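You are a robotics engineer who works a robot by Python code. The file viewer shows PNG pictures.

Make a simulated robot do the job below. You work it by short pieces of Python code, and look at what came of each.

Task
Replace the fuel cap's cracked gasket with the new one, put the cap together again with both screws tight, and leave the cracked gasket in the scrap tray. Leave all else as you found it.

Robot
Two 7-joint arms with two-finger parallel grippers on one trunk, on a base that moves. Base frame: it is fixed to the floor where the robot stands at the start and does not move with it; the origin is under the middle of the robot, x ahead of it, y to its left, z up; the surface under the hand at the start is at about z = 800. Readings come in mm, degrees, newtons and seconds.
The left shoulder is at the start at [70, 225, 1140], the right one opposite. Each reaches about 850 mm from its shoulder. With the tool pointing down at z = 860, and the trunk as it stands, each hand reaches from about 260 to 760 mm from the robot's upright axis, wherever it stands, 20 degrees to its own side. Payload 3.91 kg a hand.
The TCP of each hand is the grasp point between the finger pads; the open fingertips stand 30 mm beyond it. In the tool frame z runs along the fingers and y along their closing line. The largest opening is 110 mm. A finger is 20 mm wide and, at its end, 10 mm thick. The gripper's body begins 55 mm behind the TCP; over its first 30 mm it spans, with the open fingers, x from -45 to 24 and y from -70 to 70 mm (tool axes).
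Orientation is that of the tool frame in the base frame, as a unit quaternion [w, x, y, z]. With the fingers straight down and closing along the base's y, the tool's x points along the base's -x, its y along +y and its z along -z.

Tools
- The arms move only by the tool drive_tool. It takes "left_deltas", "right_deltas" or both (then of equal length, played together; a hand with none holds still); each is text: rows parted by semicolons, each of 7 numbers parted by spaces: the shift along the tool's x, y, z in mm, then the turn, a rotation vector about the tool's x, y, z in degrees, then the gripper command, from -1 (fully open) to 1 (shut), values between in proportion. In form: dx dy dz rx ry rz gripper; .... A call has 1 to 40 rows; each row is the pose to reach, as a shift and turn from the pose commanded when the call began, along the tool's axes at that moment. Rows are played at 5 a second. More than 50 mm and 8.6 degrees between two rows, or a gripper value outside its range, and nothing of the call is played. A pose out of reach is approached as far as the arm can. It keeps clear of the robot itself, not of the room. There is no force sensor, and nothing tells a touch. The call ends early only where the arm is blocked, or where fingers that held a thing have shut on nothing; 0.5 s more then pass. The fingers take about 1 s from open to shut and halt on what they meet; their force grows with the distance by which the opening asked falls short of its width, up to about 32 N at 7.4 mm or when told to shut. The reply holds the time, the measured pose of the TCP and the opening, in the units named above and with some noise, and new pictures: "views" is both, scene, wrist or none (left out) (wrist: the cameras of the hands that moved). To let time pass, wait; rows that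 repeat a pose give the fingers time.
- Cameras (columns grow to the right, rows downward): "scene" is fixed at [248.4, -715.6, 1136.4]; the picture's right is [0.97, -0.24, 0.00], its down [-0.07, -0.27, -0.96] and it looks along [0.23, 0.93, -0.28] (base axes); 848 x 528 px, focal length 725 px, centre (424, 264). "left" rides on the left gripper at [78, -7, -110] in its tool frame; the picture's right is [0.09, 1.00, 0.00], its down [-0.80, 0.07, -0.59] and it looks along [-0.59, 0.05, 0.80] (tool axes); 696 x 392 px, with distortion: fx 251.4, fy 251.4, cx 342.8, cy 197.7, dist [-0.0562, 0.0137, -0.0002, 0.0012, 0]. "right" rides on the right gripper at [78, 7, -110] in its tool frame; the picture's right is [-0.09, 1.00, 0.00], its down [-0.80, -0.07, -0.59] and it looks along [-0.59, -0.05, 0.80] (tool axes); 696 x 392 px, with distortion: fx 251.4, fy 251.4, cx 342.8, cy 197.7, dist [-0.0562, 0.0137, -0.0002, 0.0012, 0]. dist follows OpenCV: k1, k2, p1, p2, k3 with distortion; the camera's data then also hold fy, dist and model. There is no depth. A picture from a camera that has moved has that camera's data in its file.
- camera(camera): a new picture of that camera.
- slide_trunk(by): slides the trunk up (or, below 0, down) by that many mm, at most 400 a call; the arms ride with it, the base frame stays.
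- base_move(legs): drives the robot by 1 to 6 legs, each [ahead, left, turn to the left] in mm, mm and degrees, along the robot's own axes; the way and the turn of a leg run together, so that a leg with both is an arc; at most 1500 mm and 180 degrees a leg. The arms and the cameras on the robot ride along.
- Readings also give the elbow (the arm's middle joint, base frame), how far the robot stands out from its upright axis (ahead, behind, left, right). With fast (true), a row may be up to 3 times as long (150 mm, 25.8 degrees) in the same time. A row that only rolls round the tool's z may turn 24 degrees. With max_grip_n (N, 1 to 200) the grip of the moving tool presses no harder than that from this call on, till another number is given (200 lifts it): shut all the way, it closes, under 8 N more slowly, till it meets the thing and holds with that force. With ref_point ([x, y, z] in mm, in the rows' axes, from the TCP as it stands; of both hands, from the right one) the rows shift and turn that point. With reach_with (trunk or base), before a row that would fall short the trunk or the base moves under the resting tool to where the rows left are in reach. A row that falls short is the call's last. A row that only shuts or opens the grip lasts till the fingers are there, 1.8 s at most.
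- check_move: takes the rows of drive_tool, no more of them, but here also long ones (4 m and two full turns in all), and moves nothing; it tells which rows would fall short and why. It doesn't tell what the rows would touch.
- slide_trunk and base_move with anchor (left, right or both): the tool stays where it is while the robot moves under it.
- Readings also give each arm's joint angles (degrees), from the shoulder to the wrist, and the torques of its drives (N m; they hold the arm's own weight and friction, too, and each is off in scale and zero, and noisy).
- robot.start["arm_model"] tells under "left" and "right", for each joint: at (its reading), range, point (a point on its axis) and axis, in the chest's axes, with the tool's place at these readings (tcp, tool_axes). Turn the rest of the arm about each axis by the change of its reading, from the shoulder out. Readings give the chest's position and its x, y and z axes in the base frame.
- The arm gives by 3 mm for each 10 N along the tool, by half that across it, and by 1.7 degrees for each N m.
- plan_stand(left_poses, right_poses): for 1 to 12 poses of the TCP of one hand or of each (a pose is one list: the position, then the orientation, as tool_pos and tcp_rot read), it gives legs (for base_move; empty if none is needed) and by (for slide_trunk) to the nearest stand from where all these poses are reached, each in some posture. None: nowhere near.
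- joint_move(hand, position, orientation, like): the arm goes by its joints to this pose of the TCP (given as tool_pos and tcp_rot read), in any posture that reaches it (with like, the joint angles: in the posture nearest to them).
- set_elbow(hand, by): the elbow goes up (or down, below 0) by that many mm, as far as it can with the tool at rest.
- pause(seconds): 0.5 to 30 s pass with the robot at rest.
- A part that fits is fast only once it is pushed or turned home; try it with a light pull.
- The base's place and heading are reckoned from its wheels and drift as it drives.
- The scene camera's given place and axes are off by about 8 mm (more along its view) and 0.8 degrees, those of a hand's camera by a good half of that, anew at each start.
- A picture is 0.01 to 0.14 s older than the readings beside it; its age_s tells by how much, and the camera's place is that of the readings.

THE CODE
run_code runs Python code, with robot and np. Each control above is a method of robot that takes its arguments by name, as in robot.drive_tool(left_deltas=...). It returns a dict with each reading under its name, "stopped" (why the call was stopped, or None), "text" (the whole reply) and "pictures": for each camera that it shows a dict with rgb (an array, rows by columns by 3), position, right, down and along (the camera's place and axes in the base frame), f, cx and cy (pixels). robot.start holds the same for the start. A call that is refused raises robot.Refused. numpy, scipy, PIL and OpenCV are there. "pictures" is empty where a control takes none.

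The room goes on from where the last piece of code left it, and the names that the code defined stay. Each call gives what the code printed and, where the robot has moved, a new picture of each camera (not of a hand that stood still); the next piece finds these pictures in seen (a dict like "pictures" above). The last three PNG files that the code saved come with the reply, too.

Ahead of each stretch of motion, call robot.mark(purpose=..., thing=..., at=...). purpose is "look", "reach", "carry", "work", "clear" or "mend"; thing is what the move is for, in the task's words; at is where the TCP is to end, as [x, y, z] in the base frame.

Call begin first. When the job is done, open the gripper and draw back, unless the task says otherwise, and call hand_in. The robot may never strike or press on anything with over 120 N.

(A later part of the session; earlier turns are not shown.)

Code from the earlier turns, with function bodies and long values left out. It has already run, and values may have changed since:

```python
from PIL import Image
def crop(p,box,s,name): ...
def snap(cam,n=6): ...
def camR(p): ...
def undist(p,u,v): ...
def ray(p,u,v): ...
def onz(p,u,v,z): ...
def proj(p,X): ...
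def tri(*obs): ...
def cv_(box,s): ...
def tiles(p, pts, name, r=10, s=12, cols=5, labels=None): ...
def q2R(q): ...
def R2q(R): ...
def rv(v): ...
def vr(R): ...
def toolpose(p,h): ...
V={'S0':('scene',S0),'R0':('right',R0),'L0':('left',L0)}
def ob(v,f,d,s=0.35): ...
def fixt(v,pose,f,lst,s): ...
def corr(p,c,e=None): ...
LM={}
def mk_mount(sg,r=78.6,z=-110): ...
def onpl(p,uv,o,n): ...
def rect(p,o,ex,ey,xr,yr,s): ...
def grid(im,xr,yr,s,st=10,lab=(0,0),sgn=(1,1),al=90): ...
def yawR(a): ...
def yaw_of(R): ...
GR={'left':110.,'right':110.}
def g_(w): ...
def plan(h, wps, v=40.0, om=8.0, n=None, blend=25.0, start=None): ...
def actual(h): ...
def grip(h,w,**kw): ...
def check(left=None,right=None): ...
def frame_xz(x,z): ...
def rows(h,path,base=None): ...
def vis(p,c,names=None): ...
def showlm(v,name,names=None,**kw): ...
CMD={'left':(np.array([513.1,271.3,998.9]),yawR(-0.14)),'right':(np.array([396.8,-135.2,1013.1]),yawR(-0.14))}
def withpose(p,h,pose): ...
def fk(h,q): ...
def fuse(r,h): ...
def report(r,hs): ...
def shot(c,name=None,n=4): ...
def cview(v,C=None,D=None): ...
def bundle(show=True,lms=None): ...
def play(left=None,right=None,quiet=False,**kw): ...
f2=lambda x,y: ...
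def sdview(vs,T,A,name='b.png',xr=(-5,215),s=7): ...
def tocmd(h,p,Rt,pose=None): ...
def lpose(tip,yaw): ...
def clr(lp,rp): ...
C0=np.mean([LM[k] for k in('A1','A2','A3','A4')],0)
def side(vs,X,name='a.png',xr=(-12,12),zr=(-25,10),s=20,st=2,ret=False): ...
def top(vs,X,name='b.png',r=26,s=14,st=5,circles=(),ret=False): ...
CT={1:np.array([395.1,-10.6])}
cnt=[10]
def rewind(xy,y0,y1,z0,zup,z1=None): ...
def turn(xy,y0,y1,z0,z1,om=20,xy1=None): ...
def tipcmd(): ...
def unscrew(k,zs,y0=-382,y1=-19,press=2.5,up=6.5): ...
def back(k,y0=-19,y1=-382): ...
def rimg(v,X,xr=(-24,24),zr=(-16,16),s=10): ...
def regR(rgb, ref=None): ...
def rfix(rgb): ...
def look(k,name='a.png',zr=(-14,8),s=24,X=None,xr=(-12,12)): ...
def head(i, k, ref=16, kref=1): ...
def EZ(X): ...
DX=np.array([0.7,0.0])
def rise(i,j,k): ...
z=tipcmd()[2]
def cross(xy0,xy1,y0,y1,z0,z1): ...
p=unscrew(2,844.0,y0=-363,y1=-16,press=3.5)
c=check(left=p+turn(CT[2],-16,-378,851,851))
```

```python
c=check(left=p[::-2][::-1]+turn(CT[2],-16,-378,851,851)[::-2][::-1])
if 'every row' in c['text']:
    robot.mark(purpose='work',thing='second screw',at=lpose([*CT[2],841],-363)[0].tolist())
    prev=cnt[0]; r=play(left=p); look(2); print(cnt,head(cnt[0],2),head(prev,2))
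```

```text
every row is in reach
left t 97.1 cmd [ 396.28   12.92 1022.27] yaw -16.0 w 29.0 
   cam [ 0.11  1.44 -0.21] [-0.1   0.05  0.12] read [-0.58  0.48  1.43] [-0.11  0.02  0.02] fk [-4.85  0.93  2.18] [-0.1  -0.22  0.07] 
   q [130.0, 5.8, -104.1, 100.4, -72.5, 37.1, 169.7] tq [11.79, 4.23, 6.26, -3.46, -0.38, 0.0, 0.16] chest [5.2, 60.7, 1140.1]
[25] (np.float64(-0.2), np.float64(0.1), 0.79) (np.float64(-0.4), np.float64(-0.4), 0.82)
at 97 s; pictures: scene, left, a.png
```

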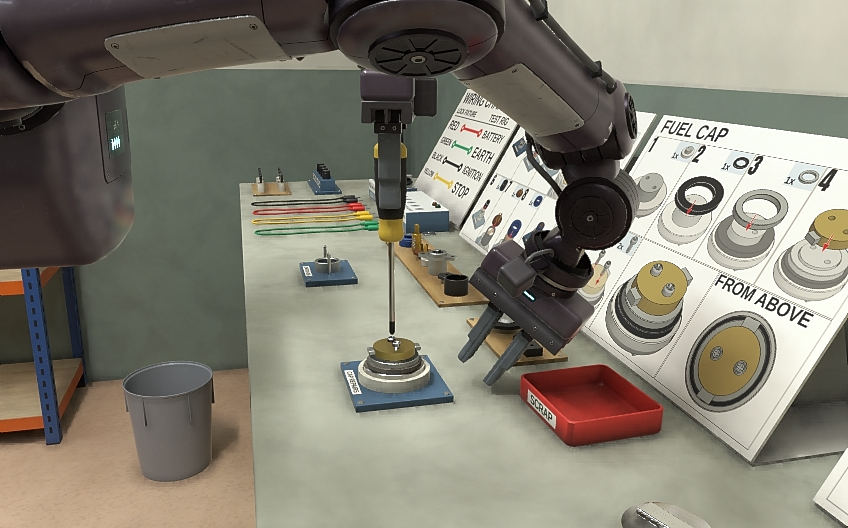

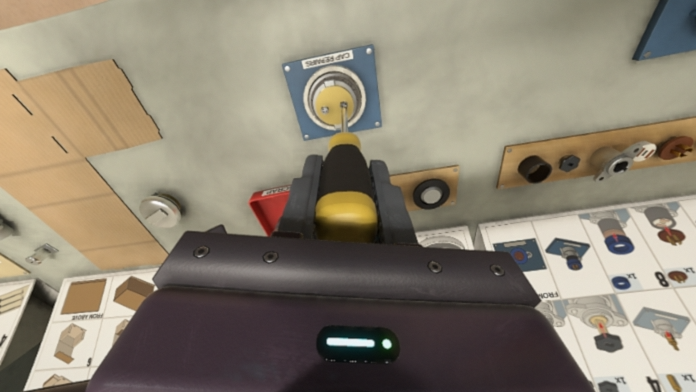

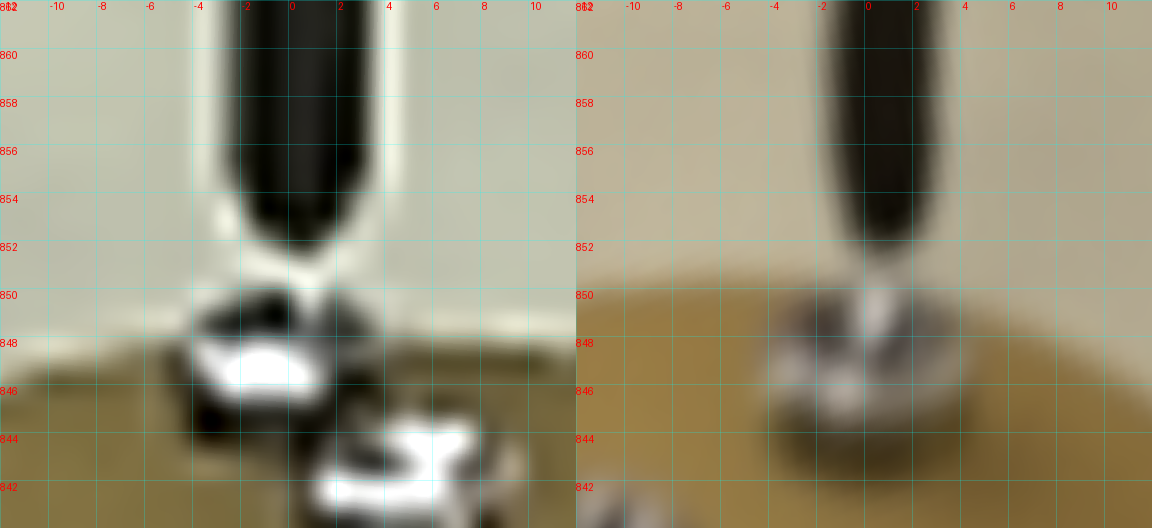

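```python
zs=844.7; prev=cnt[0]; ims=[]; DX=np.array([0.3,0.0])
for it in range(4):
    r=play(left=back(2,-16,-378),quiet=True)
    r=play(left=unscrew(2,zs,y0=-378,y1=-16,press=2.3)); ims.append(look(2,None,s=16)); d=rise(cnt[0],prev,2); print(cnt,d,head(cnt[0],2)); prev=cnt[0]; zs+=0.8
    if not 0.45<d[1]<1.25: break
while len(ims)<4: ims.append(ims[0]*0)
Image.fromarray(np.vstack([np.hstack(ims[:2]),np.hstack(ims[2:])])).save('a.png')
```

```text
left t 106.6 cmd [ 395.88   12.92 1023.  ] yaw -16.0 w 29.0 
   cam [-2.06  1.    0.55] [-0.01 -0.04 -0.04] read [ 0.52 -0.32  0.3 ] [-0.03 -0.23  0.02] fk [-4.42 -0.14  2.76] [ 0.05 -0.3  -0.11] 
   q [130.0, 5.6, -103.8, 100.0, -73.1, 37.2, 169.2] tq [11.26, 4.22, 5.87, -3.59, -0.27, -0.07, 0.11] chest [4.9, 60.2, 1139.4]
[26] [0.1  0.7  0.93] (np.float64(-0.1), np.float64(0.9), 0.79)
left t 116.0 cmd [ 395.88   12.92 1023.8 ] yaw -16.0 w 29.0 
   cam [-1.72  1.69 -0.49] [-0.15  0.17  0.15] read [-1.98  0.18 -1.1 ] [-0.11  0.02  0.02] fk [-5.92  0.76  1.97] [-0.1  -0.19  0.09] 
   q [129.6, 6.0, -103.6, 100.5, -73.1, 36.8, 169.6] tq [11.71, 4.69, 6.33, -3.6, -0.32, 0.02, 0.13] chest [4.5, 60.0, 1141.3]
[27] [0.   0.8  0.89] (np.float64(-0.1), np.float64(1.7), 0.83)
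left t 125.5 cmd [ 395.88   12.92 1024.6 ] yaw -16.0 w 29.0 
   cam [-1.83  0.26  2.72] [-0.01  0.21 -0.01] read [-1.88 -0.12  0.9 ] [ 0.13  0.1  -0.1 ] fk [-6.14  0.39  3.68] [ 0.03 -0.06 -0.14] 
   q [130.1, 5.6, -103.6, 99.9, -73.3, 37.6, 169.1] tq [10.92, 4.3, 5.73, -3.83, -0.26, -0.01, 0.15] chest [4.3, 61.0, 1140.2]
[28] [-0.1   0.8   0.97] (np.float64(-0.1), np.float64(2.5), 0.81)
left t 135.2 cmd [ 395.88   12.92 1025.4 ] yaw -16.0 w 29.0 
   cam [-1.05  0.81  1.14] [-0.15  0.08  0.09] read [ 0.52 -0.22  0.4 ] [-0.11  0.02  0.13] fk [-4.59  0.26  3.15] [-0.07 -0.26  0.1 ] 
   q [129.3, 5.9, -103.0, 99.9, -74.1, 36.7, 169.0] tq [12.0, 4.02, 5.9, -3.41, -0.36, 0.08, 0.12] chest [4.8, 60.1, 1141.6]
[29] [0.   0.8  0.95] (np.float64(-0.2), np.float64(3.3), 0.81)
at 135 s; pictures: scene, left, a.png
```

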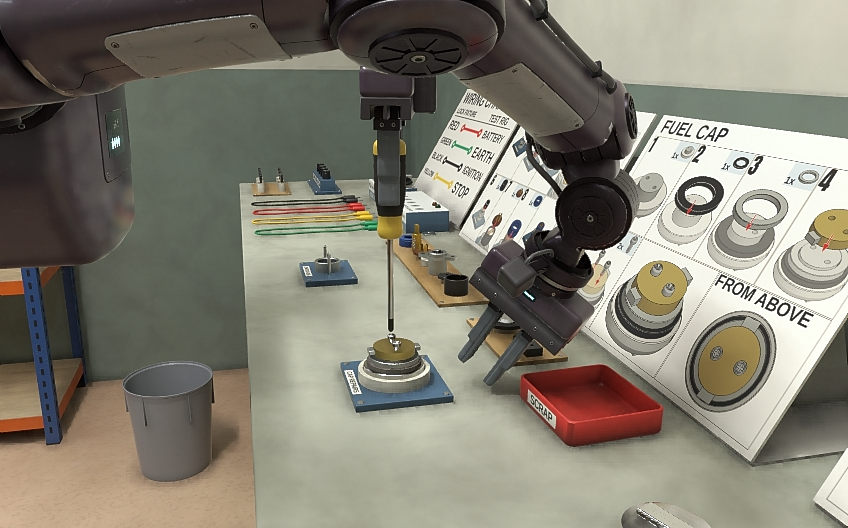

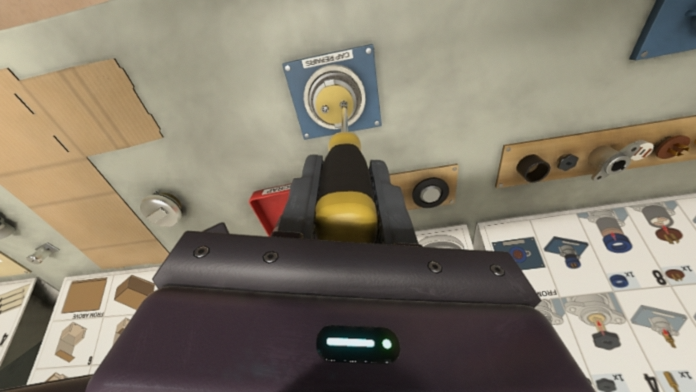

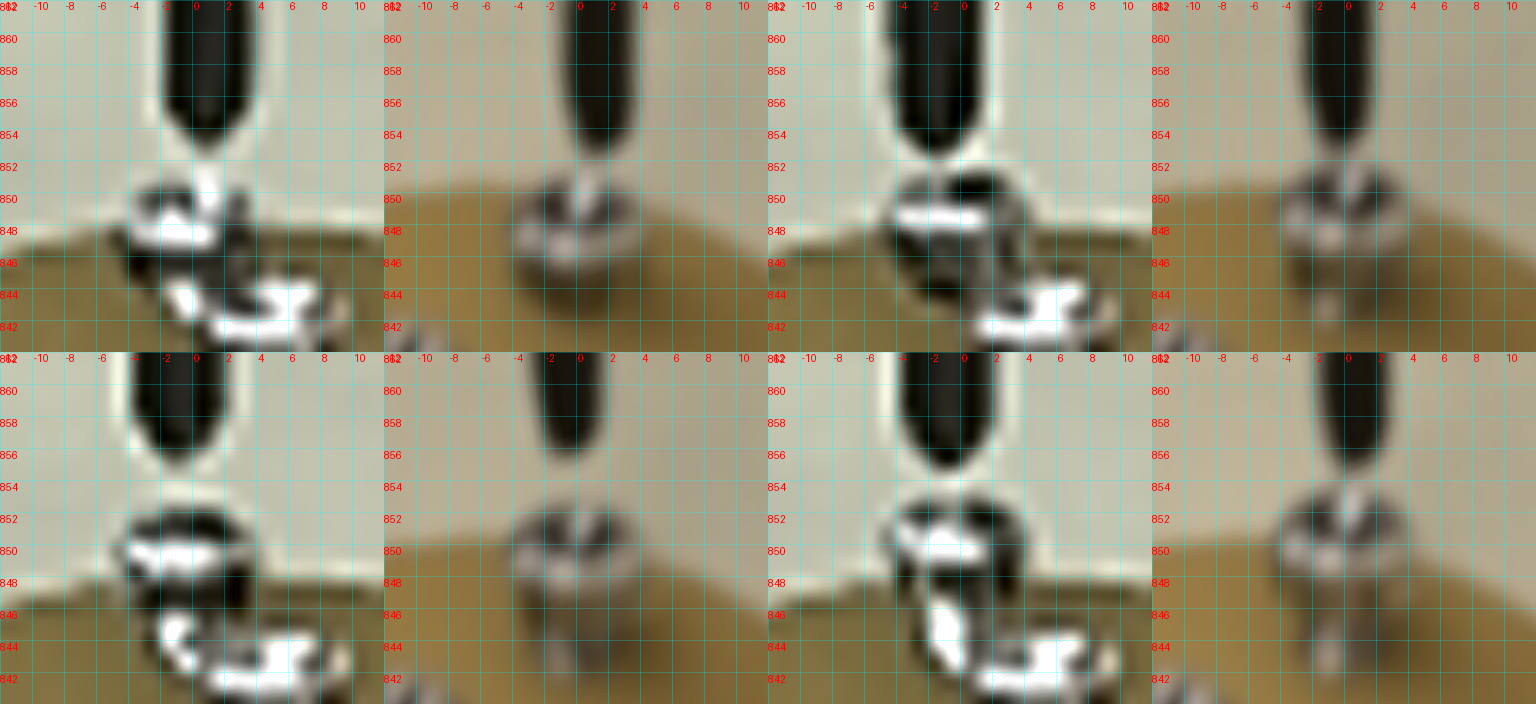

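```python
r=play(left=back(2,-16,-198),quiet=True); i1=look(2,None)
p=unscrew(2,zs,y0=-198,y1=-16,press=2.5)
r=play(left=p); i2=look(2,None); print(rise(cnt[0],prev,2),head(cnt[0],2),head(cnt[0],1))
Image.fromarray(np.vstack([i1,i2])).save('a.png')
```

```text
left t 141.3 cmd [ 395.88   12.92 1025.8 ] yaw -16.0 w 29.0 
   cam [-0.48 -0.41  1.35] [-0.29  0.09  0.13] read [ 1.22 -1.02  0.7 ] [-0.34  0.05  0.13] fk [-2.63  0.41  1.35] [-0.23 -0.19  0.06] 
   q [130.1, 5.8, -103.6, 99.7, -73.3, 37.5, 169.0] tq [12.01, 5.17, 5.76, -3.71, -0.35, 0.03, 0.15] chest [5.8, 60.9, 1137.9]
[0.2  0.1  0.87] (np.float64(0.0), np.float64(3.5), 0.66) (np.float64(0.2), np.float64(3.2), 0.69)
at 141 s; pictures: scene, a.png
```

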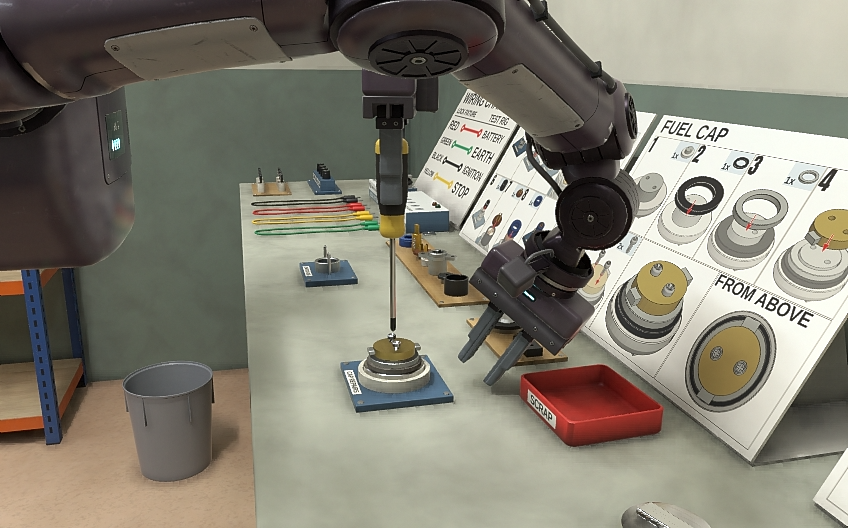

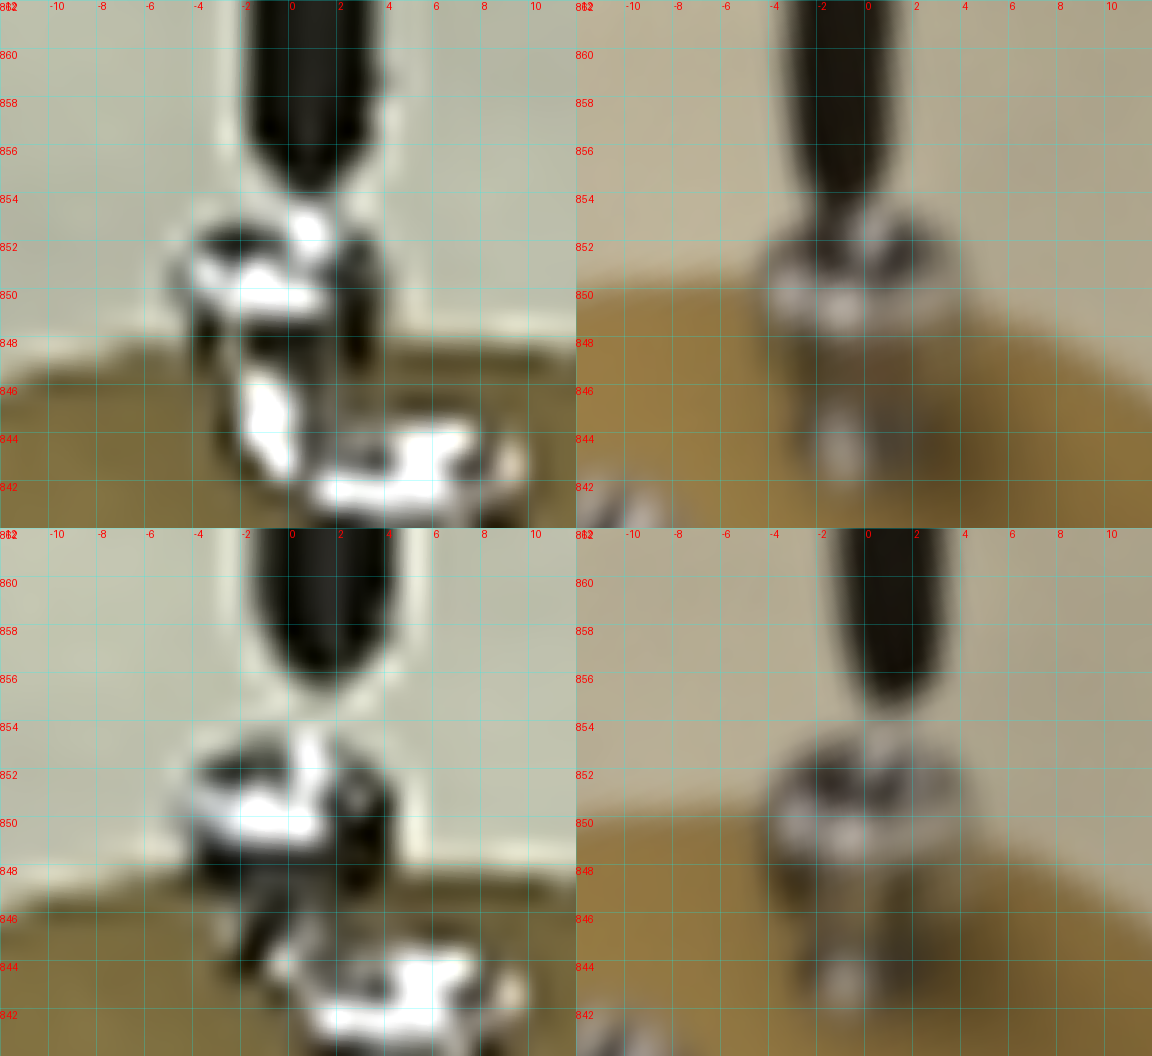

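```python
LPARK=[365,225,870]
pl=plan('left',[lpose([395,20,882],-18),lpose(LPARK,-25)],v=35,blend=15)
RV=yawR(90)
pr=[(*CMD['right'],GR['right'])]*3+plan('right',[([465,-20,895],yawR(60)@rv([-20,0,0]),24),([394.5,12.1,892],RV,22)],v=25,om=7,blend=30)
N=max(len(pl),len(pr))
c=check(left=pl+[pl[-1]]*(N-len(pl)),right=pr+[pr[-1]]*(N-len(pr)))
if 'every row' in c['text']:
    robot.mark(purpose='reach',thing='second screw',at=[394.5,12.1,876])
    r=play(left=pl,right=pr)
    shot('right','R40'); shot('scene','S40'); shot('left','L40')
    aR=showlm('R40','a.png',['A1','A2','A3','A4','B1','B2','B3','B4','H1','H2'],r=12,s=10)
    top(['R40','L40'],[C0[0],C0[1],843.8],circles=[(0,0,21.6),(0,11,2.5),(0,-11,2.5)],r=36,s=10)
    crop(V['S40'][1],(345,280,445,400),9,'c.png')
```

```text
every row is in reach
left t 144.8 cmd [ 365.24  225.99 1041.  ] yaw -25.0 w 29.0 
   cam [-1.42  1.   -0.32] [ 0.11 -0.1   0.12] read [-1.34  1.11 -0.7 ] [ 0.11 -0.02  0.18] fk [-5.7   1.64  1.14] [ 0.11 -0.32  0.06] 
   q [149.3, 42.4, -120.7, 128.3, -74.4, 39.9, 144.9] tq [8.61, -2.48, 5.32, -3.75, -0.3, -0.04, 0.18] chest [4.4, 63.0, 1140.0]
right t 144.8 cmd [394.5  12.1 892. ] yaw 90.0 w 22.1 
   cam [-0.39  0.05 -1.5 ] [ 0.09  0.13 -0.15] read [-0.5  0.6 -1.1] [ 0.08  0.24 -0.16] fk [-3.57  0.93  1.03] [ 0.07 -0.12 -0.08] 
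   q [117.8, 19.9, -116.3, 115.4, -64.3, 16.7, 93.2] tq [12.07, 0.43, 7.14, -0.81, 0.13, 0.09, -0.03] chest [4.4, 63.0, 1140.0]
at 145 s; pictures: scene, right, left, a.png, b.png, c.png
```

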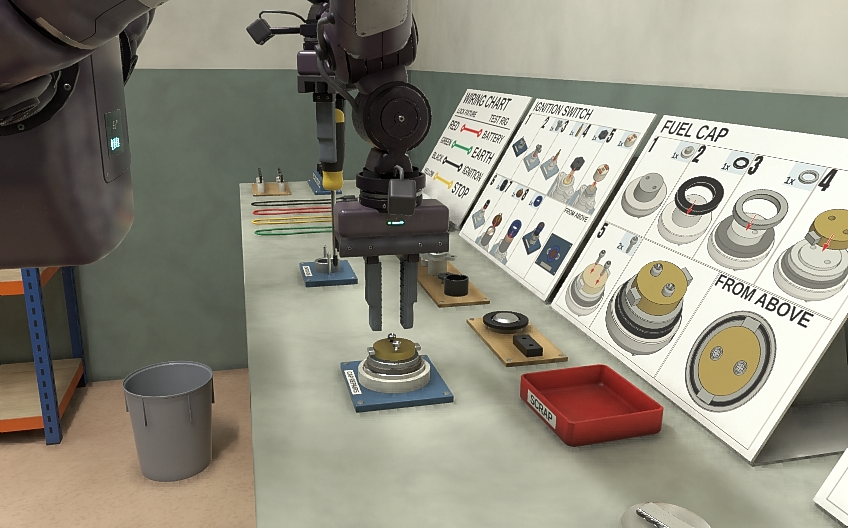

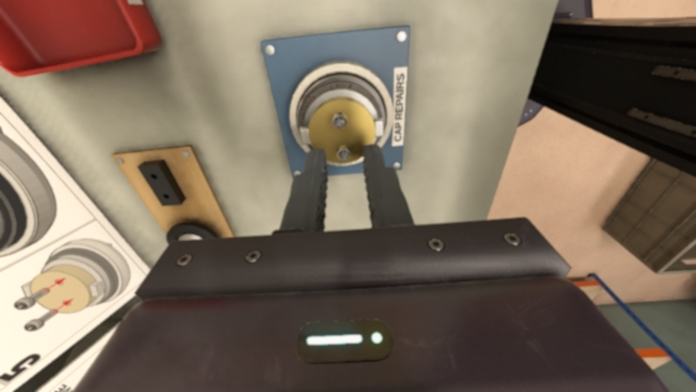

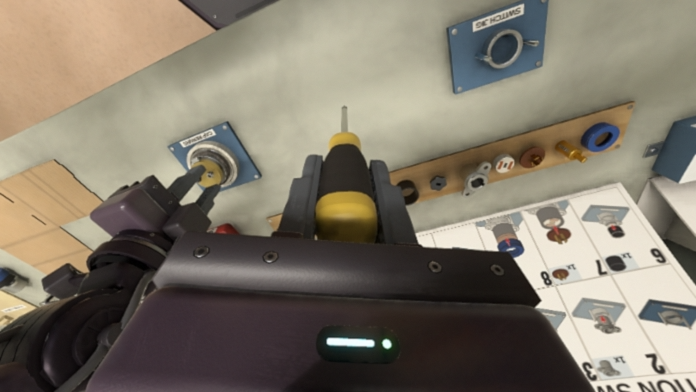

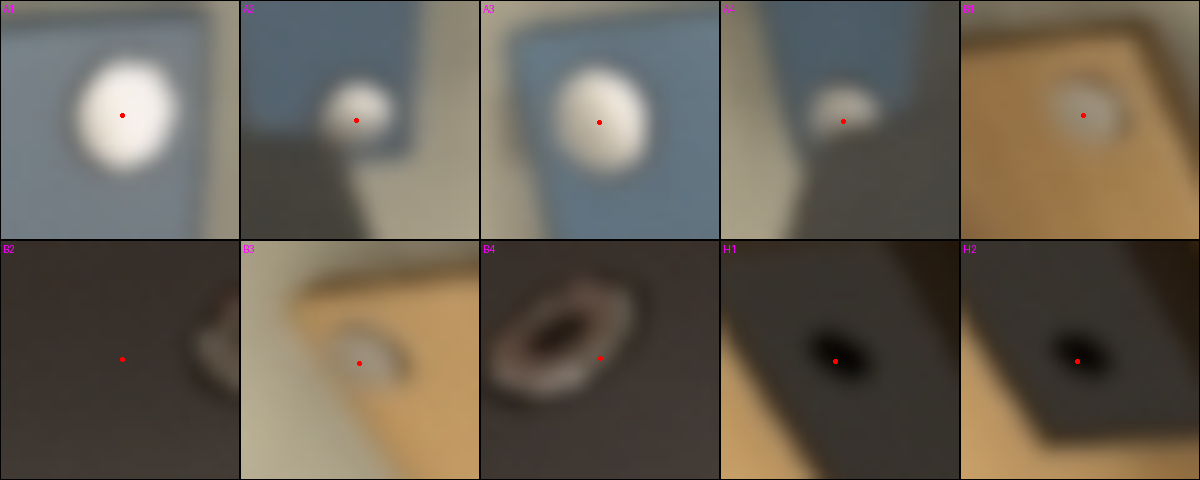

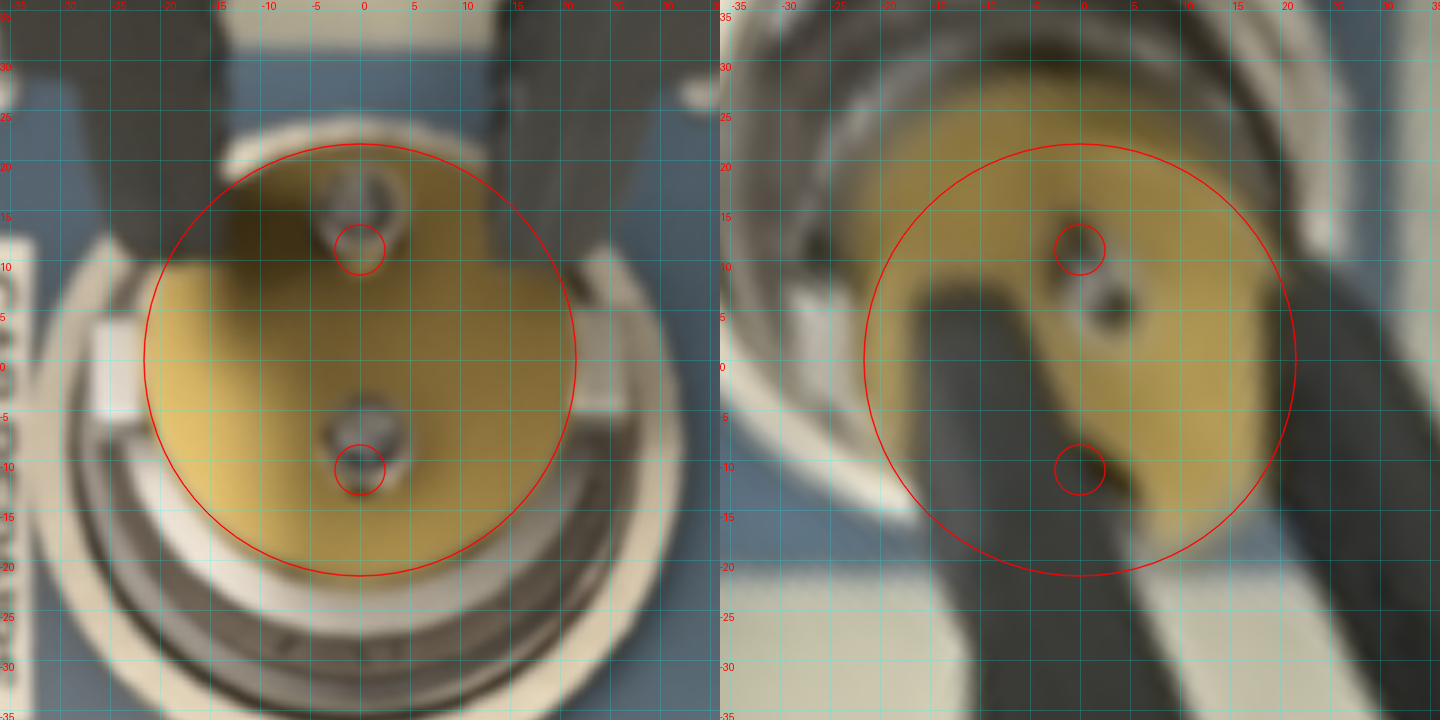

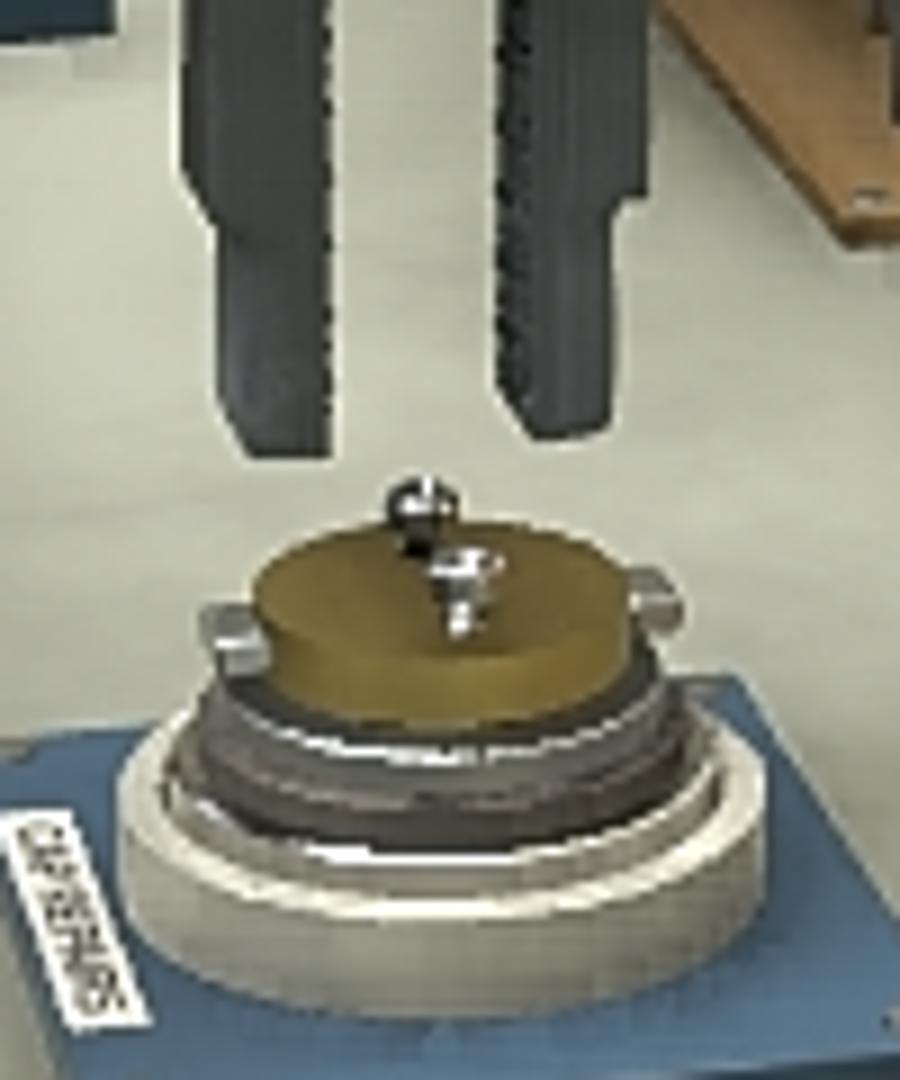

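```python
aR(A1=(127,115),A2=(358,115),A3=(600,121),B1=(1089,113),B3=(369,359),H1=(839,355),H2=(1081,355))
bundle(lms=['A1','A2','A3','A4','B1','H1','H2','PEG']); C0=np.mean([LM[k] for k in('A1','A2','A3','A4')],0); print(C0,cview('R40')['pose'][0])
PS2=np.array([394.8,11.8,876.8])
r=play(right=plan('right',[(PS2,RV,18)],v=8))
shot('scene','S41')
r=play(right=[(PS2,RV,0)],max_grip_n=15)
shot('right','R42'); shot('scene','S42')
i1=side(['S41','S42','R42'],[394.5,12.1,848],xr=(-16,16),zr=(-14,8),s=14,ret=True)
Image.fromarray(i1).save('a.png')
if 6<r['right_width']<10:
    robot.mark(purpose='carry',thing='second screw',at=[564,58,848])
    r=play(right=plan('right',[(PS2+[0,0,6],RV,0)],v=3))
    shot('right','R43'); shot('scene','S43')
    i2=side(['S43','S43','R43'],[394.5,12.1,848],xr=(-16,16),zr=(-14,8),s=14,ret=True)
    Image.fromarray(np.vstack([i1,i2])).save('a.png')
```

```text
cost 46.5888063700673 205
scene [-2.85 -2.42 22.78  0.56  0.15 -0.2 ] [1.2  1.07 1.63 0.07 0.08 0.12]
left [-1.39 -2.15 -4.54  0.17 -0.04 -0.42] [0.51 0.54 0.63 0.12 0.1  0.09]
right [-2.46  2.66  3.11  0.06  0.46  0.15] [0.33 0.37 0.49 0.11 0.09 0.08]
A1 [350.67 -47.83 807.27] [0.27 0.3  0.39]
A2 [350.46  49.82 807.28] [0.32 0.35 0.4 ]
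A3 [438.49 -47.84 807.26] [0.26 0.28 0.39]
A4 [438.36  49.88 807.24] [0.3  0.32 0.39]
B1 [532.3   22.13 804.71] [0.34 0.38 0.47]
H1 [564.26  36.03 814.1 ] [0.38 0.42 0.49]
H2 [564.32  58.06 814.09] [0.38 0.42 0.49]
PEG [564.53 120.53 819.4 ] [0.47 0.5  0.59]
L4 [ 0.24  0.2   0.25 -0.02 -0.03  0.09]
R6 [ 0.05 -0.48 -0.46 -0.13  0.03 -0.04]
L6 [ 0.46  0.22 -0.1   0.03 -0.09 -0.  ]
R9 [-0.21 -0.42 -0.11 -0.    0.    0.01]
L9 [ 0.34  0.05 -0.14 -0.02 -0.04  0.01]
R40 [ 0.08  0.08  0.15  0.02 -0.03  0.  ]
[394.5    1.01 807.26] [394.14  12.5  890.85]
right t 146.5 cmd [394.8  11.8 876.8] yaw 90.0 w 19.3 
   cam [ 0.08 -0.46 -1.76] [-0.08 -0.37 -0.09] read [-1.1 -1.2 -0.6] [ 0.08 -0.24  0.  ] fk [-3.87 -0.45  0.99] [-0.05 -0.54 -0.06] 
   q [116.0, 19.6, -117.4, 115.3, -63.5, 14.1, 93.1] tq [12.75, 0.31, 6.76, -0.32, 0.12, 0.07, -0.04] chest [4.4, 63.0, 1140.0]
right t 147.9 cmd [394.8  11.8 876.8] yaw 90.0 w 8.0 
   cam [-0.12 -1.12 -0.08] [-0.21 -0.11 -0.09] read [-1.2 -0.7 -0.2] [-0.08 -0.08  0.  ] fk [-3.58 -0.52  1.13] [-0.17 -0.33 -0.16] 
   q [116.0, 19.5, -117.4, 115.1, -63.6, 14.4, 93.1] tq [12.34, -0.69, 7.17, -0.02, 0.07, 0.19, -0.02] chest [4.6, 63.0, 1140.0]
right t 149.1 cmd [394.8  11.8 882.8] yaw 90.0 w 8.0 
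   cam [ 0.43 -0.28 -2.33] [-0.18 -0.15 -0.22] read [ 1.  -1.1 -0.2] [-0.24 -0.08  0.  ] fk [-2.9  -0.41  1.03] [-0.17 -0.33 -0.07] 
   q [116.6, 19.7, -116.9, 115.1, -64.1, 15.2, 92.9] tq [12.9, 0.51, 7.03, -0.82, 0.1, 0.07, -0.04] chest [4.4, 63.0, 1140.0]
at 149 s; pictures: scene, right, a.png
```

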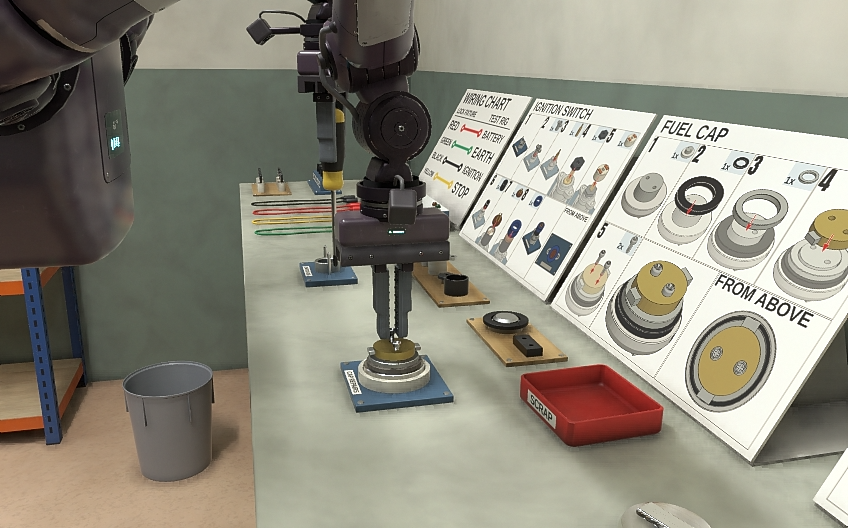

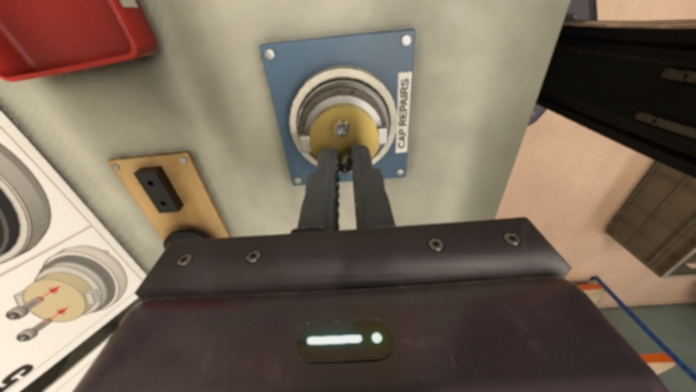

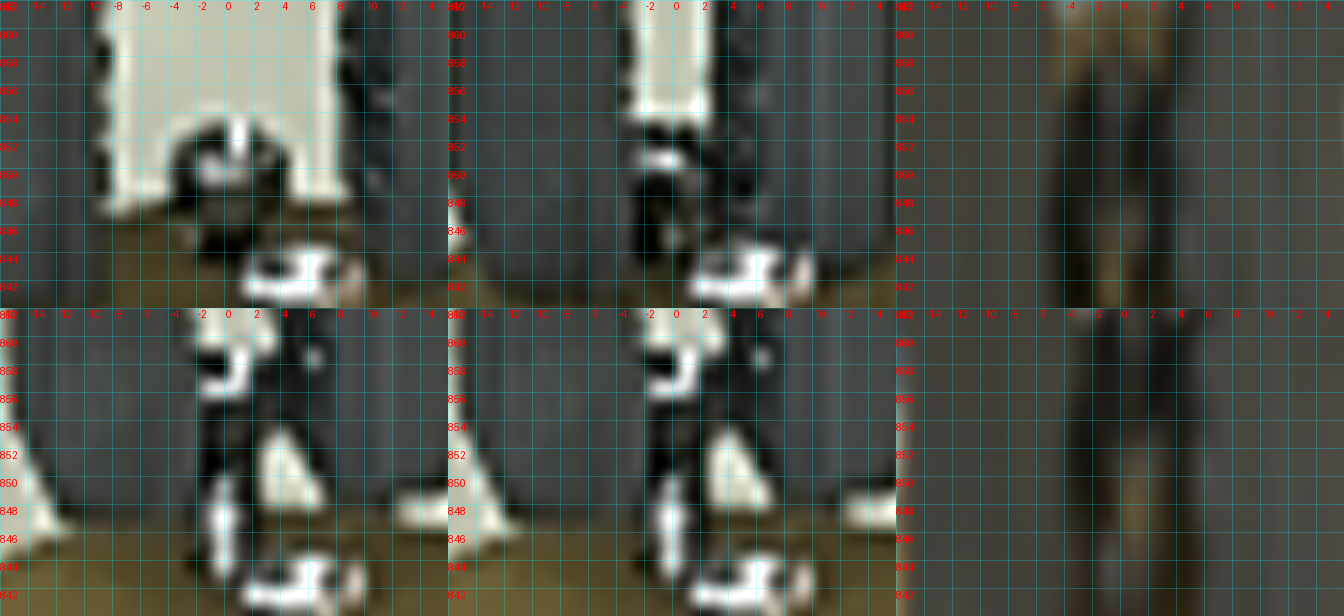

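```python
H={1:LM['H1'].copy(),2:LM['H2'].copy()}
r=play(right=plan('right',[(PS2+[0,0,36],RV,0),([560,57,905],RV,0),([564.6,58.2,876],RV,0)],v=25,blend=10))
shot('right','R44'); shot('scene','S44')
side(['S44','R44'],[*H[2][:2],814],xr=(-14,14),zr=(-42,6),s=18)
aR=showlm('R44','b.png',['A1','A2','A3','A4','B1','B2','B3','B4','H1','H2'],r=12,s=10)
crop(V['S44'][1],(345,320,445,400),9,'c.png')
```

```text
right t 151.9 cmd [564.6  58.2 876. ] yaw 90.0 w 8.0 
   cam [-0.14  1.31  1.04] [-0.2  -0.03 -0.11] read [-0.4 -1.2  1.1] [-0.24 -0.08  0.  ] fk [-5.12 -0.26  2.92] [-0.24 -0.37 -0.14] 
   q [110.2, -2.0, -126.4, 67.2, -62.6, 32.1, 70.6] tq [16.29, 0.74, 5.74, -2.55, 0.2, -0.09, 0.0] chest [3.5, 62.5, 1140.0]
S44 [ 0.92 -0.38  0.  ]
R44 [ 1.   -0.06  0.  ]
at 152 s; pictures: scene, right, a.png, b.png, c.png
```

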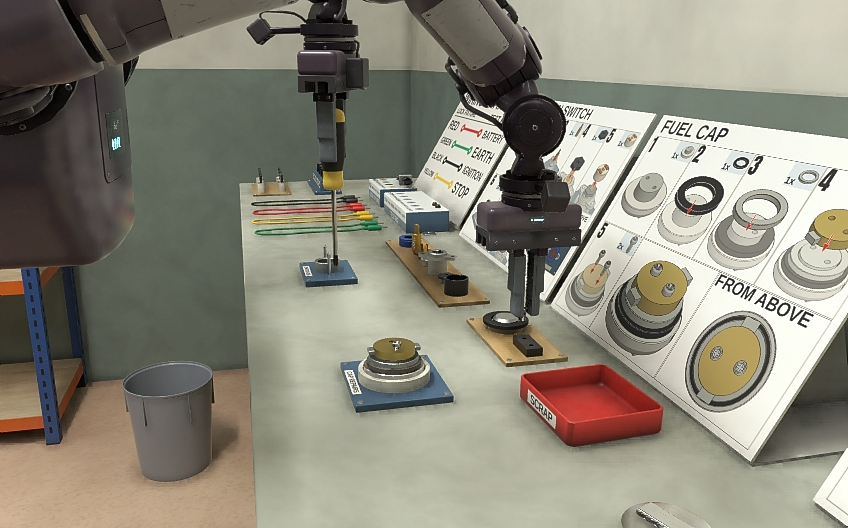

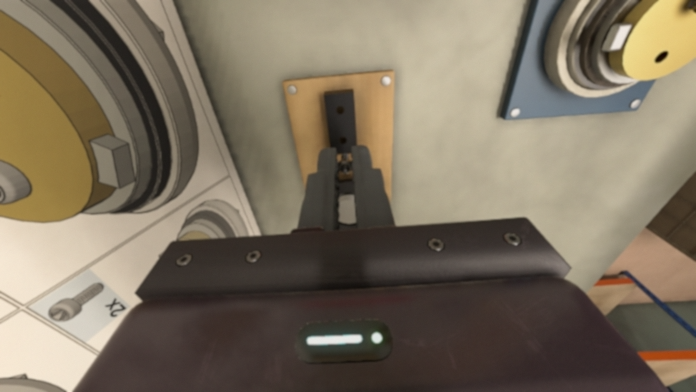

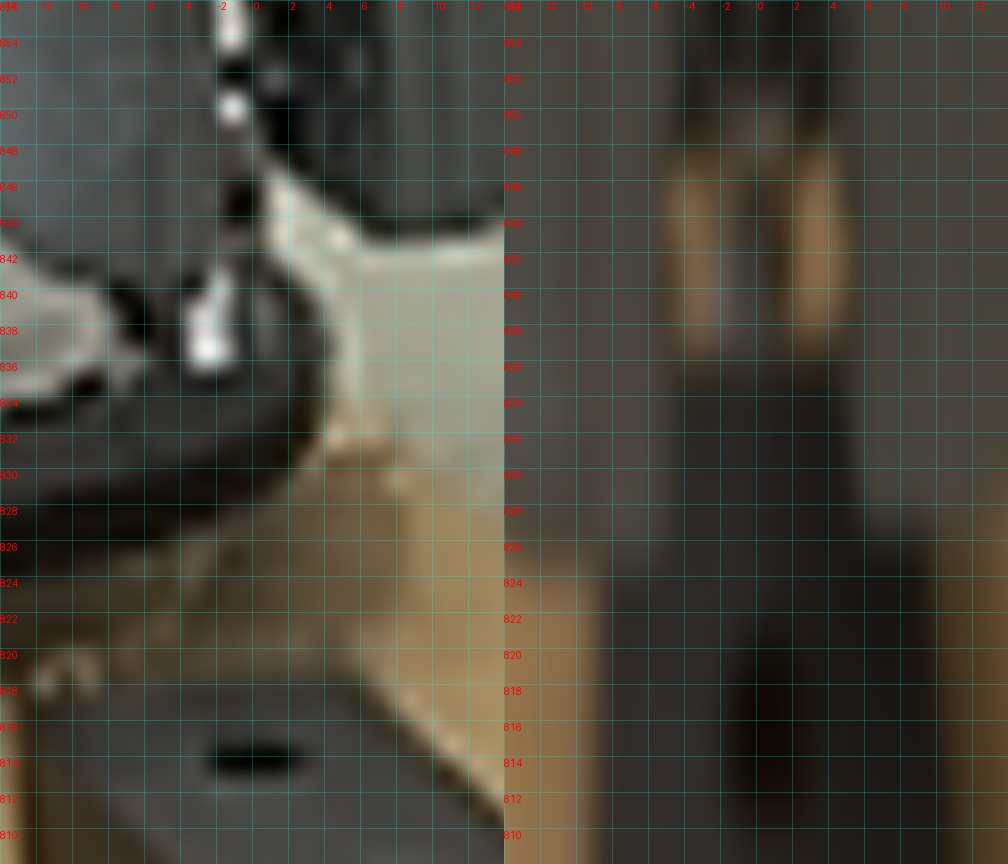

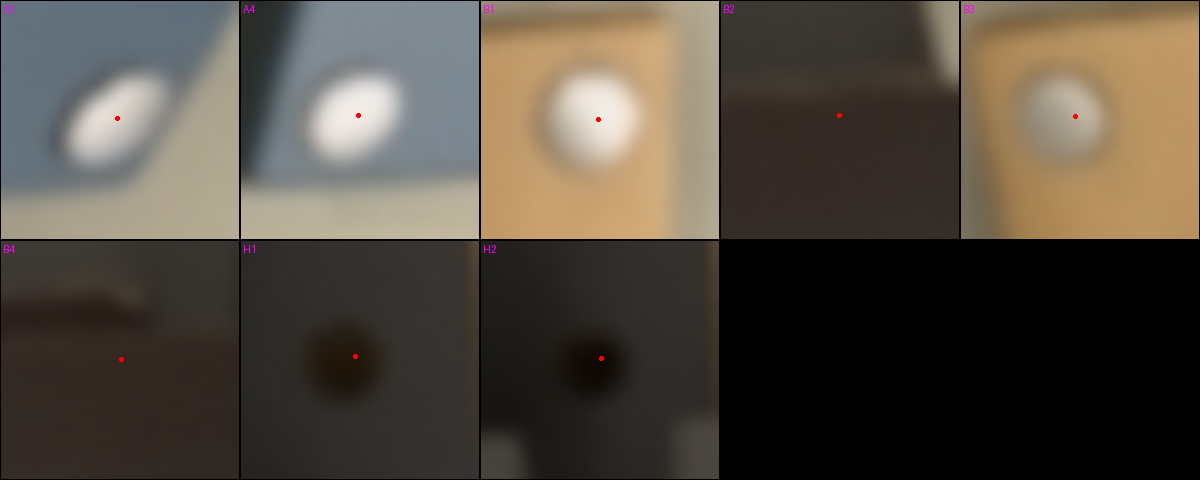

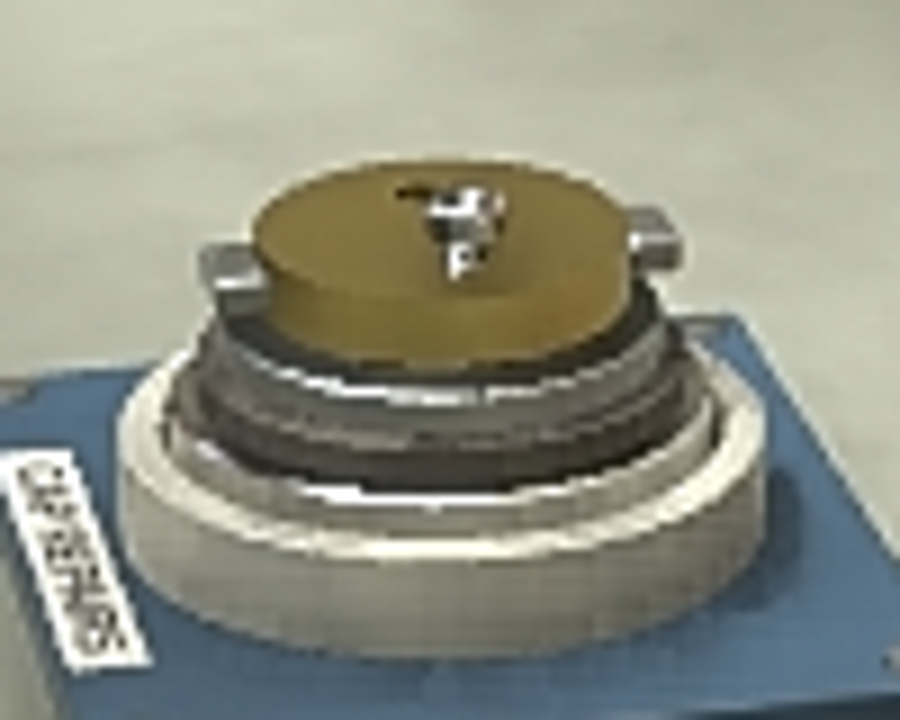

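```python
aR(A2=(116,120),A4=(355,117),B1=(592,120),B3=(1062,119),H1=(344,362),H2=(592,365))
r=play(right=plan('right',[([565.6,57.3,857],RV,0)],v=8))
def enh(im,g=0.6,hi=99.5):
    x=im.astype(float); x=(x-x.min())/(np.percentile(x,hi)-x.min()); return (np.clip(x,0,1)**g*255).astype(np.uint8)
def look2(X,name='a.png',xr=(-10,10),zr=(-22,6),s=28,n=8):
    cnt[0]=max(cnt[0],50)+1; i=cnt[0]; shot('right','R%d'%i,n); shot('scene','S%d'%i,n); print('view',i)
    im=np.hstack([side([dict(cview(v),rgb=enh(V[v][1]['rgb']))],X,xr=xr,zr=zr,s=s,ret=True) for v in ('S%d'%i,'R%d'%i)])
    if name: Image.fromarray(im).save(name)
    return im
look2([*H[2][:2],814]); crop(enh(V['R%d'%cnt[0]][1]['rgb'][115:185,310:380]),(0,0,70,70),12,'b.png')
```

```text
right t 153.2 cmd [565.6  57.3 857. ] yaw 90.0 w 8.0 
   cam [-0.21  0.98 -0.92] [-0.31 -0.01 -0.16] read [-0.2  2.  -0.2] [-0.24 -0.08  0.  ] fk [-4.99  0.03  2.44] [-0.19 -0.29 -0.2 ] 
   q [107.8, -2.3, -127.0, 66.1, -61.5, 30.7, 70.5] tq [16.61, 0.72, 5.84, -2.09, 0.2, -0.07, 0.01] chest [3.4, 62.6, 1140.0]
view 51
at 153 s; pictures: scene, right, a.png, b.png
```

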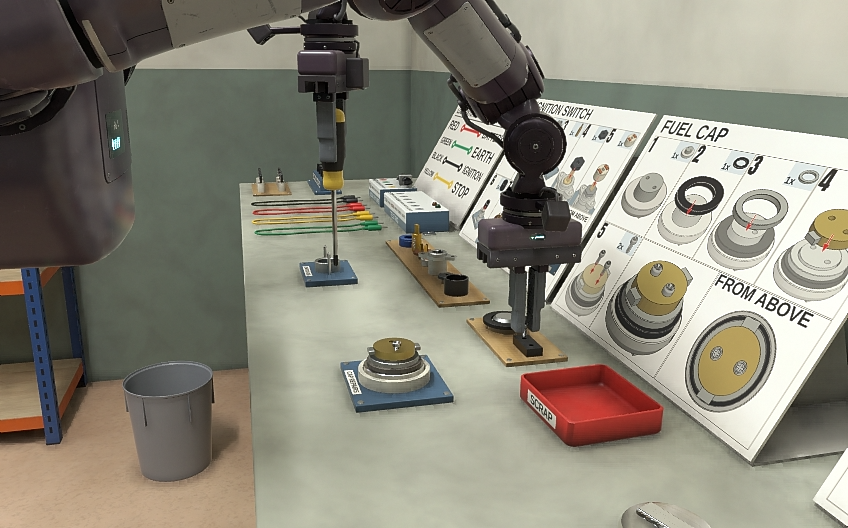

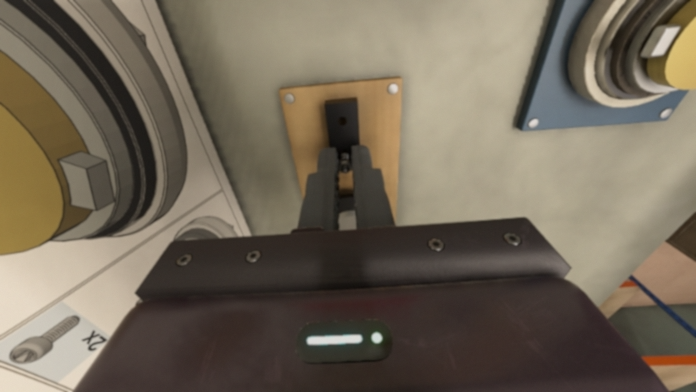

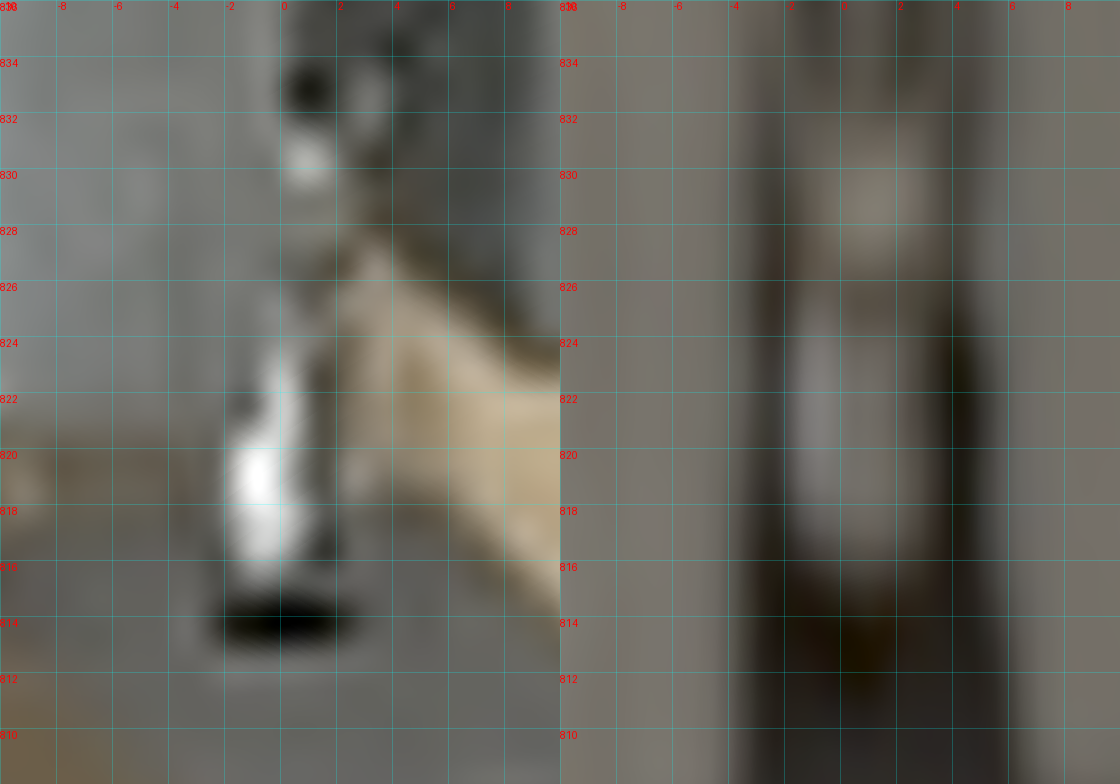

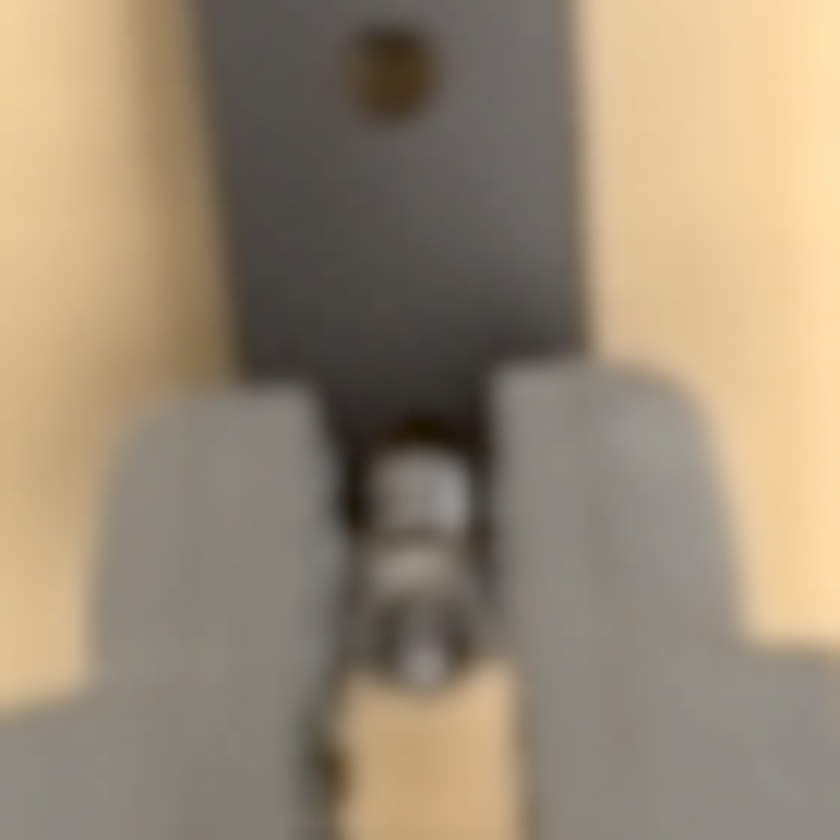

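```python
r=play(right=[(np.array([565.6,56.5,856.6]),RV,0),(np.array([565.6,56.5,855]),RV,0),(np.array([565.6,56.5,852.5]),RV,0)])
look2([*H[2][:2],814]); crop(enh(V['R%d'%cnt[0]][1]['rgb'][115:185,310:380]),(0,0,70,70),8,'b.png')
```

```text
right t 154.1 cmd [565.6  56.5 852.5] yaw 90.0 w 8.0 
   cam [ 0.91  0.47 -1.77] [-0.21 -0.14 -0.21] read [-0.7 -0.5 -1.5] [-0.24 -0.08  0.  ] fk [-4.82  0.    2.24] [-0.24 -0.32 -0.08] 
   q [107.3, -2.3, -127.2, 66.0, -61.2, 30.3, 70.4] tq [17.23, 0.6, 5.99, -2.02, 0.17, -0.09, 0.02] chest [3.5, 62.6, 1140.0]
view 52
at 154 s; pictures: scene, right, a.png, b.png
```

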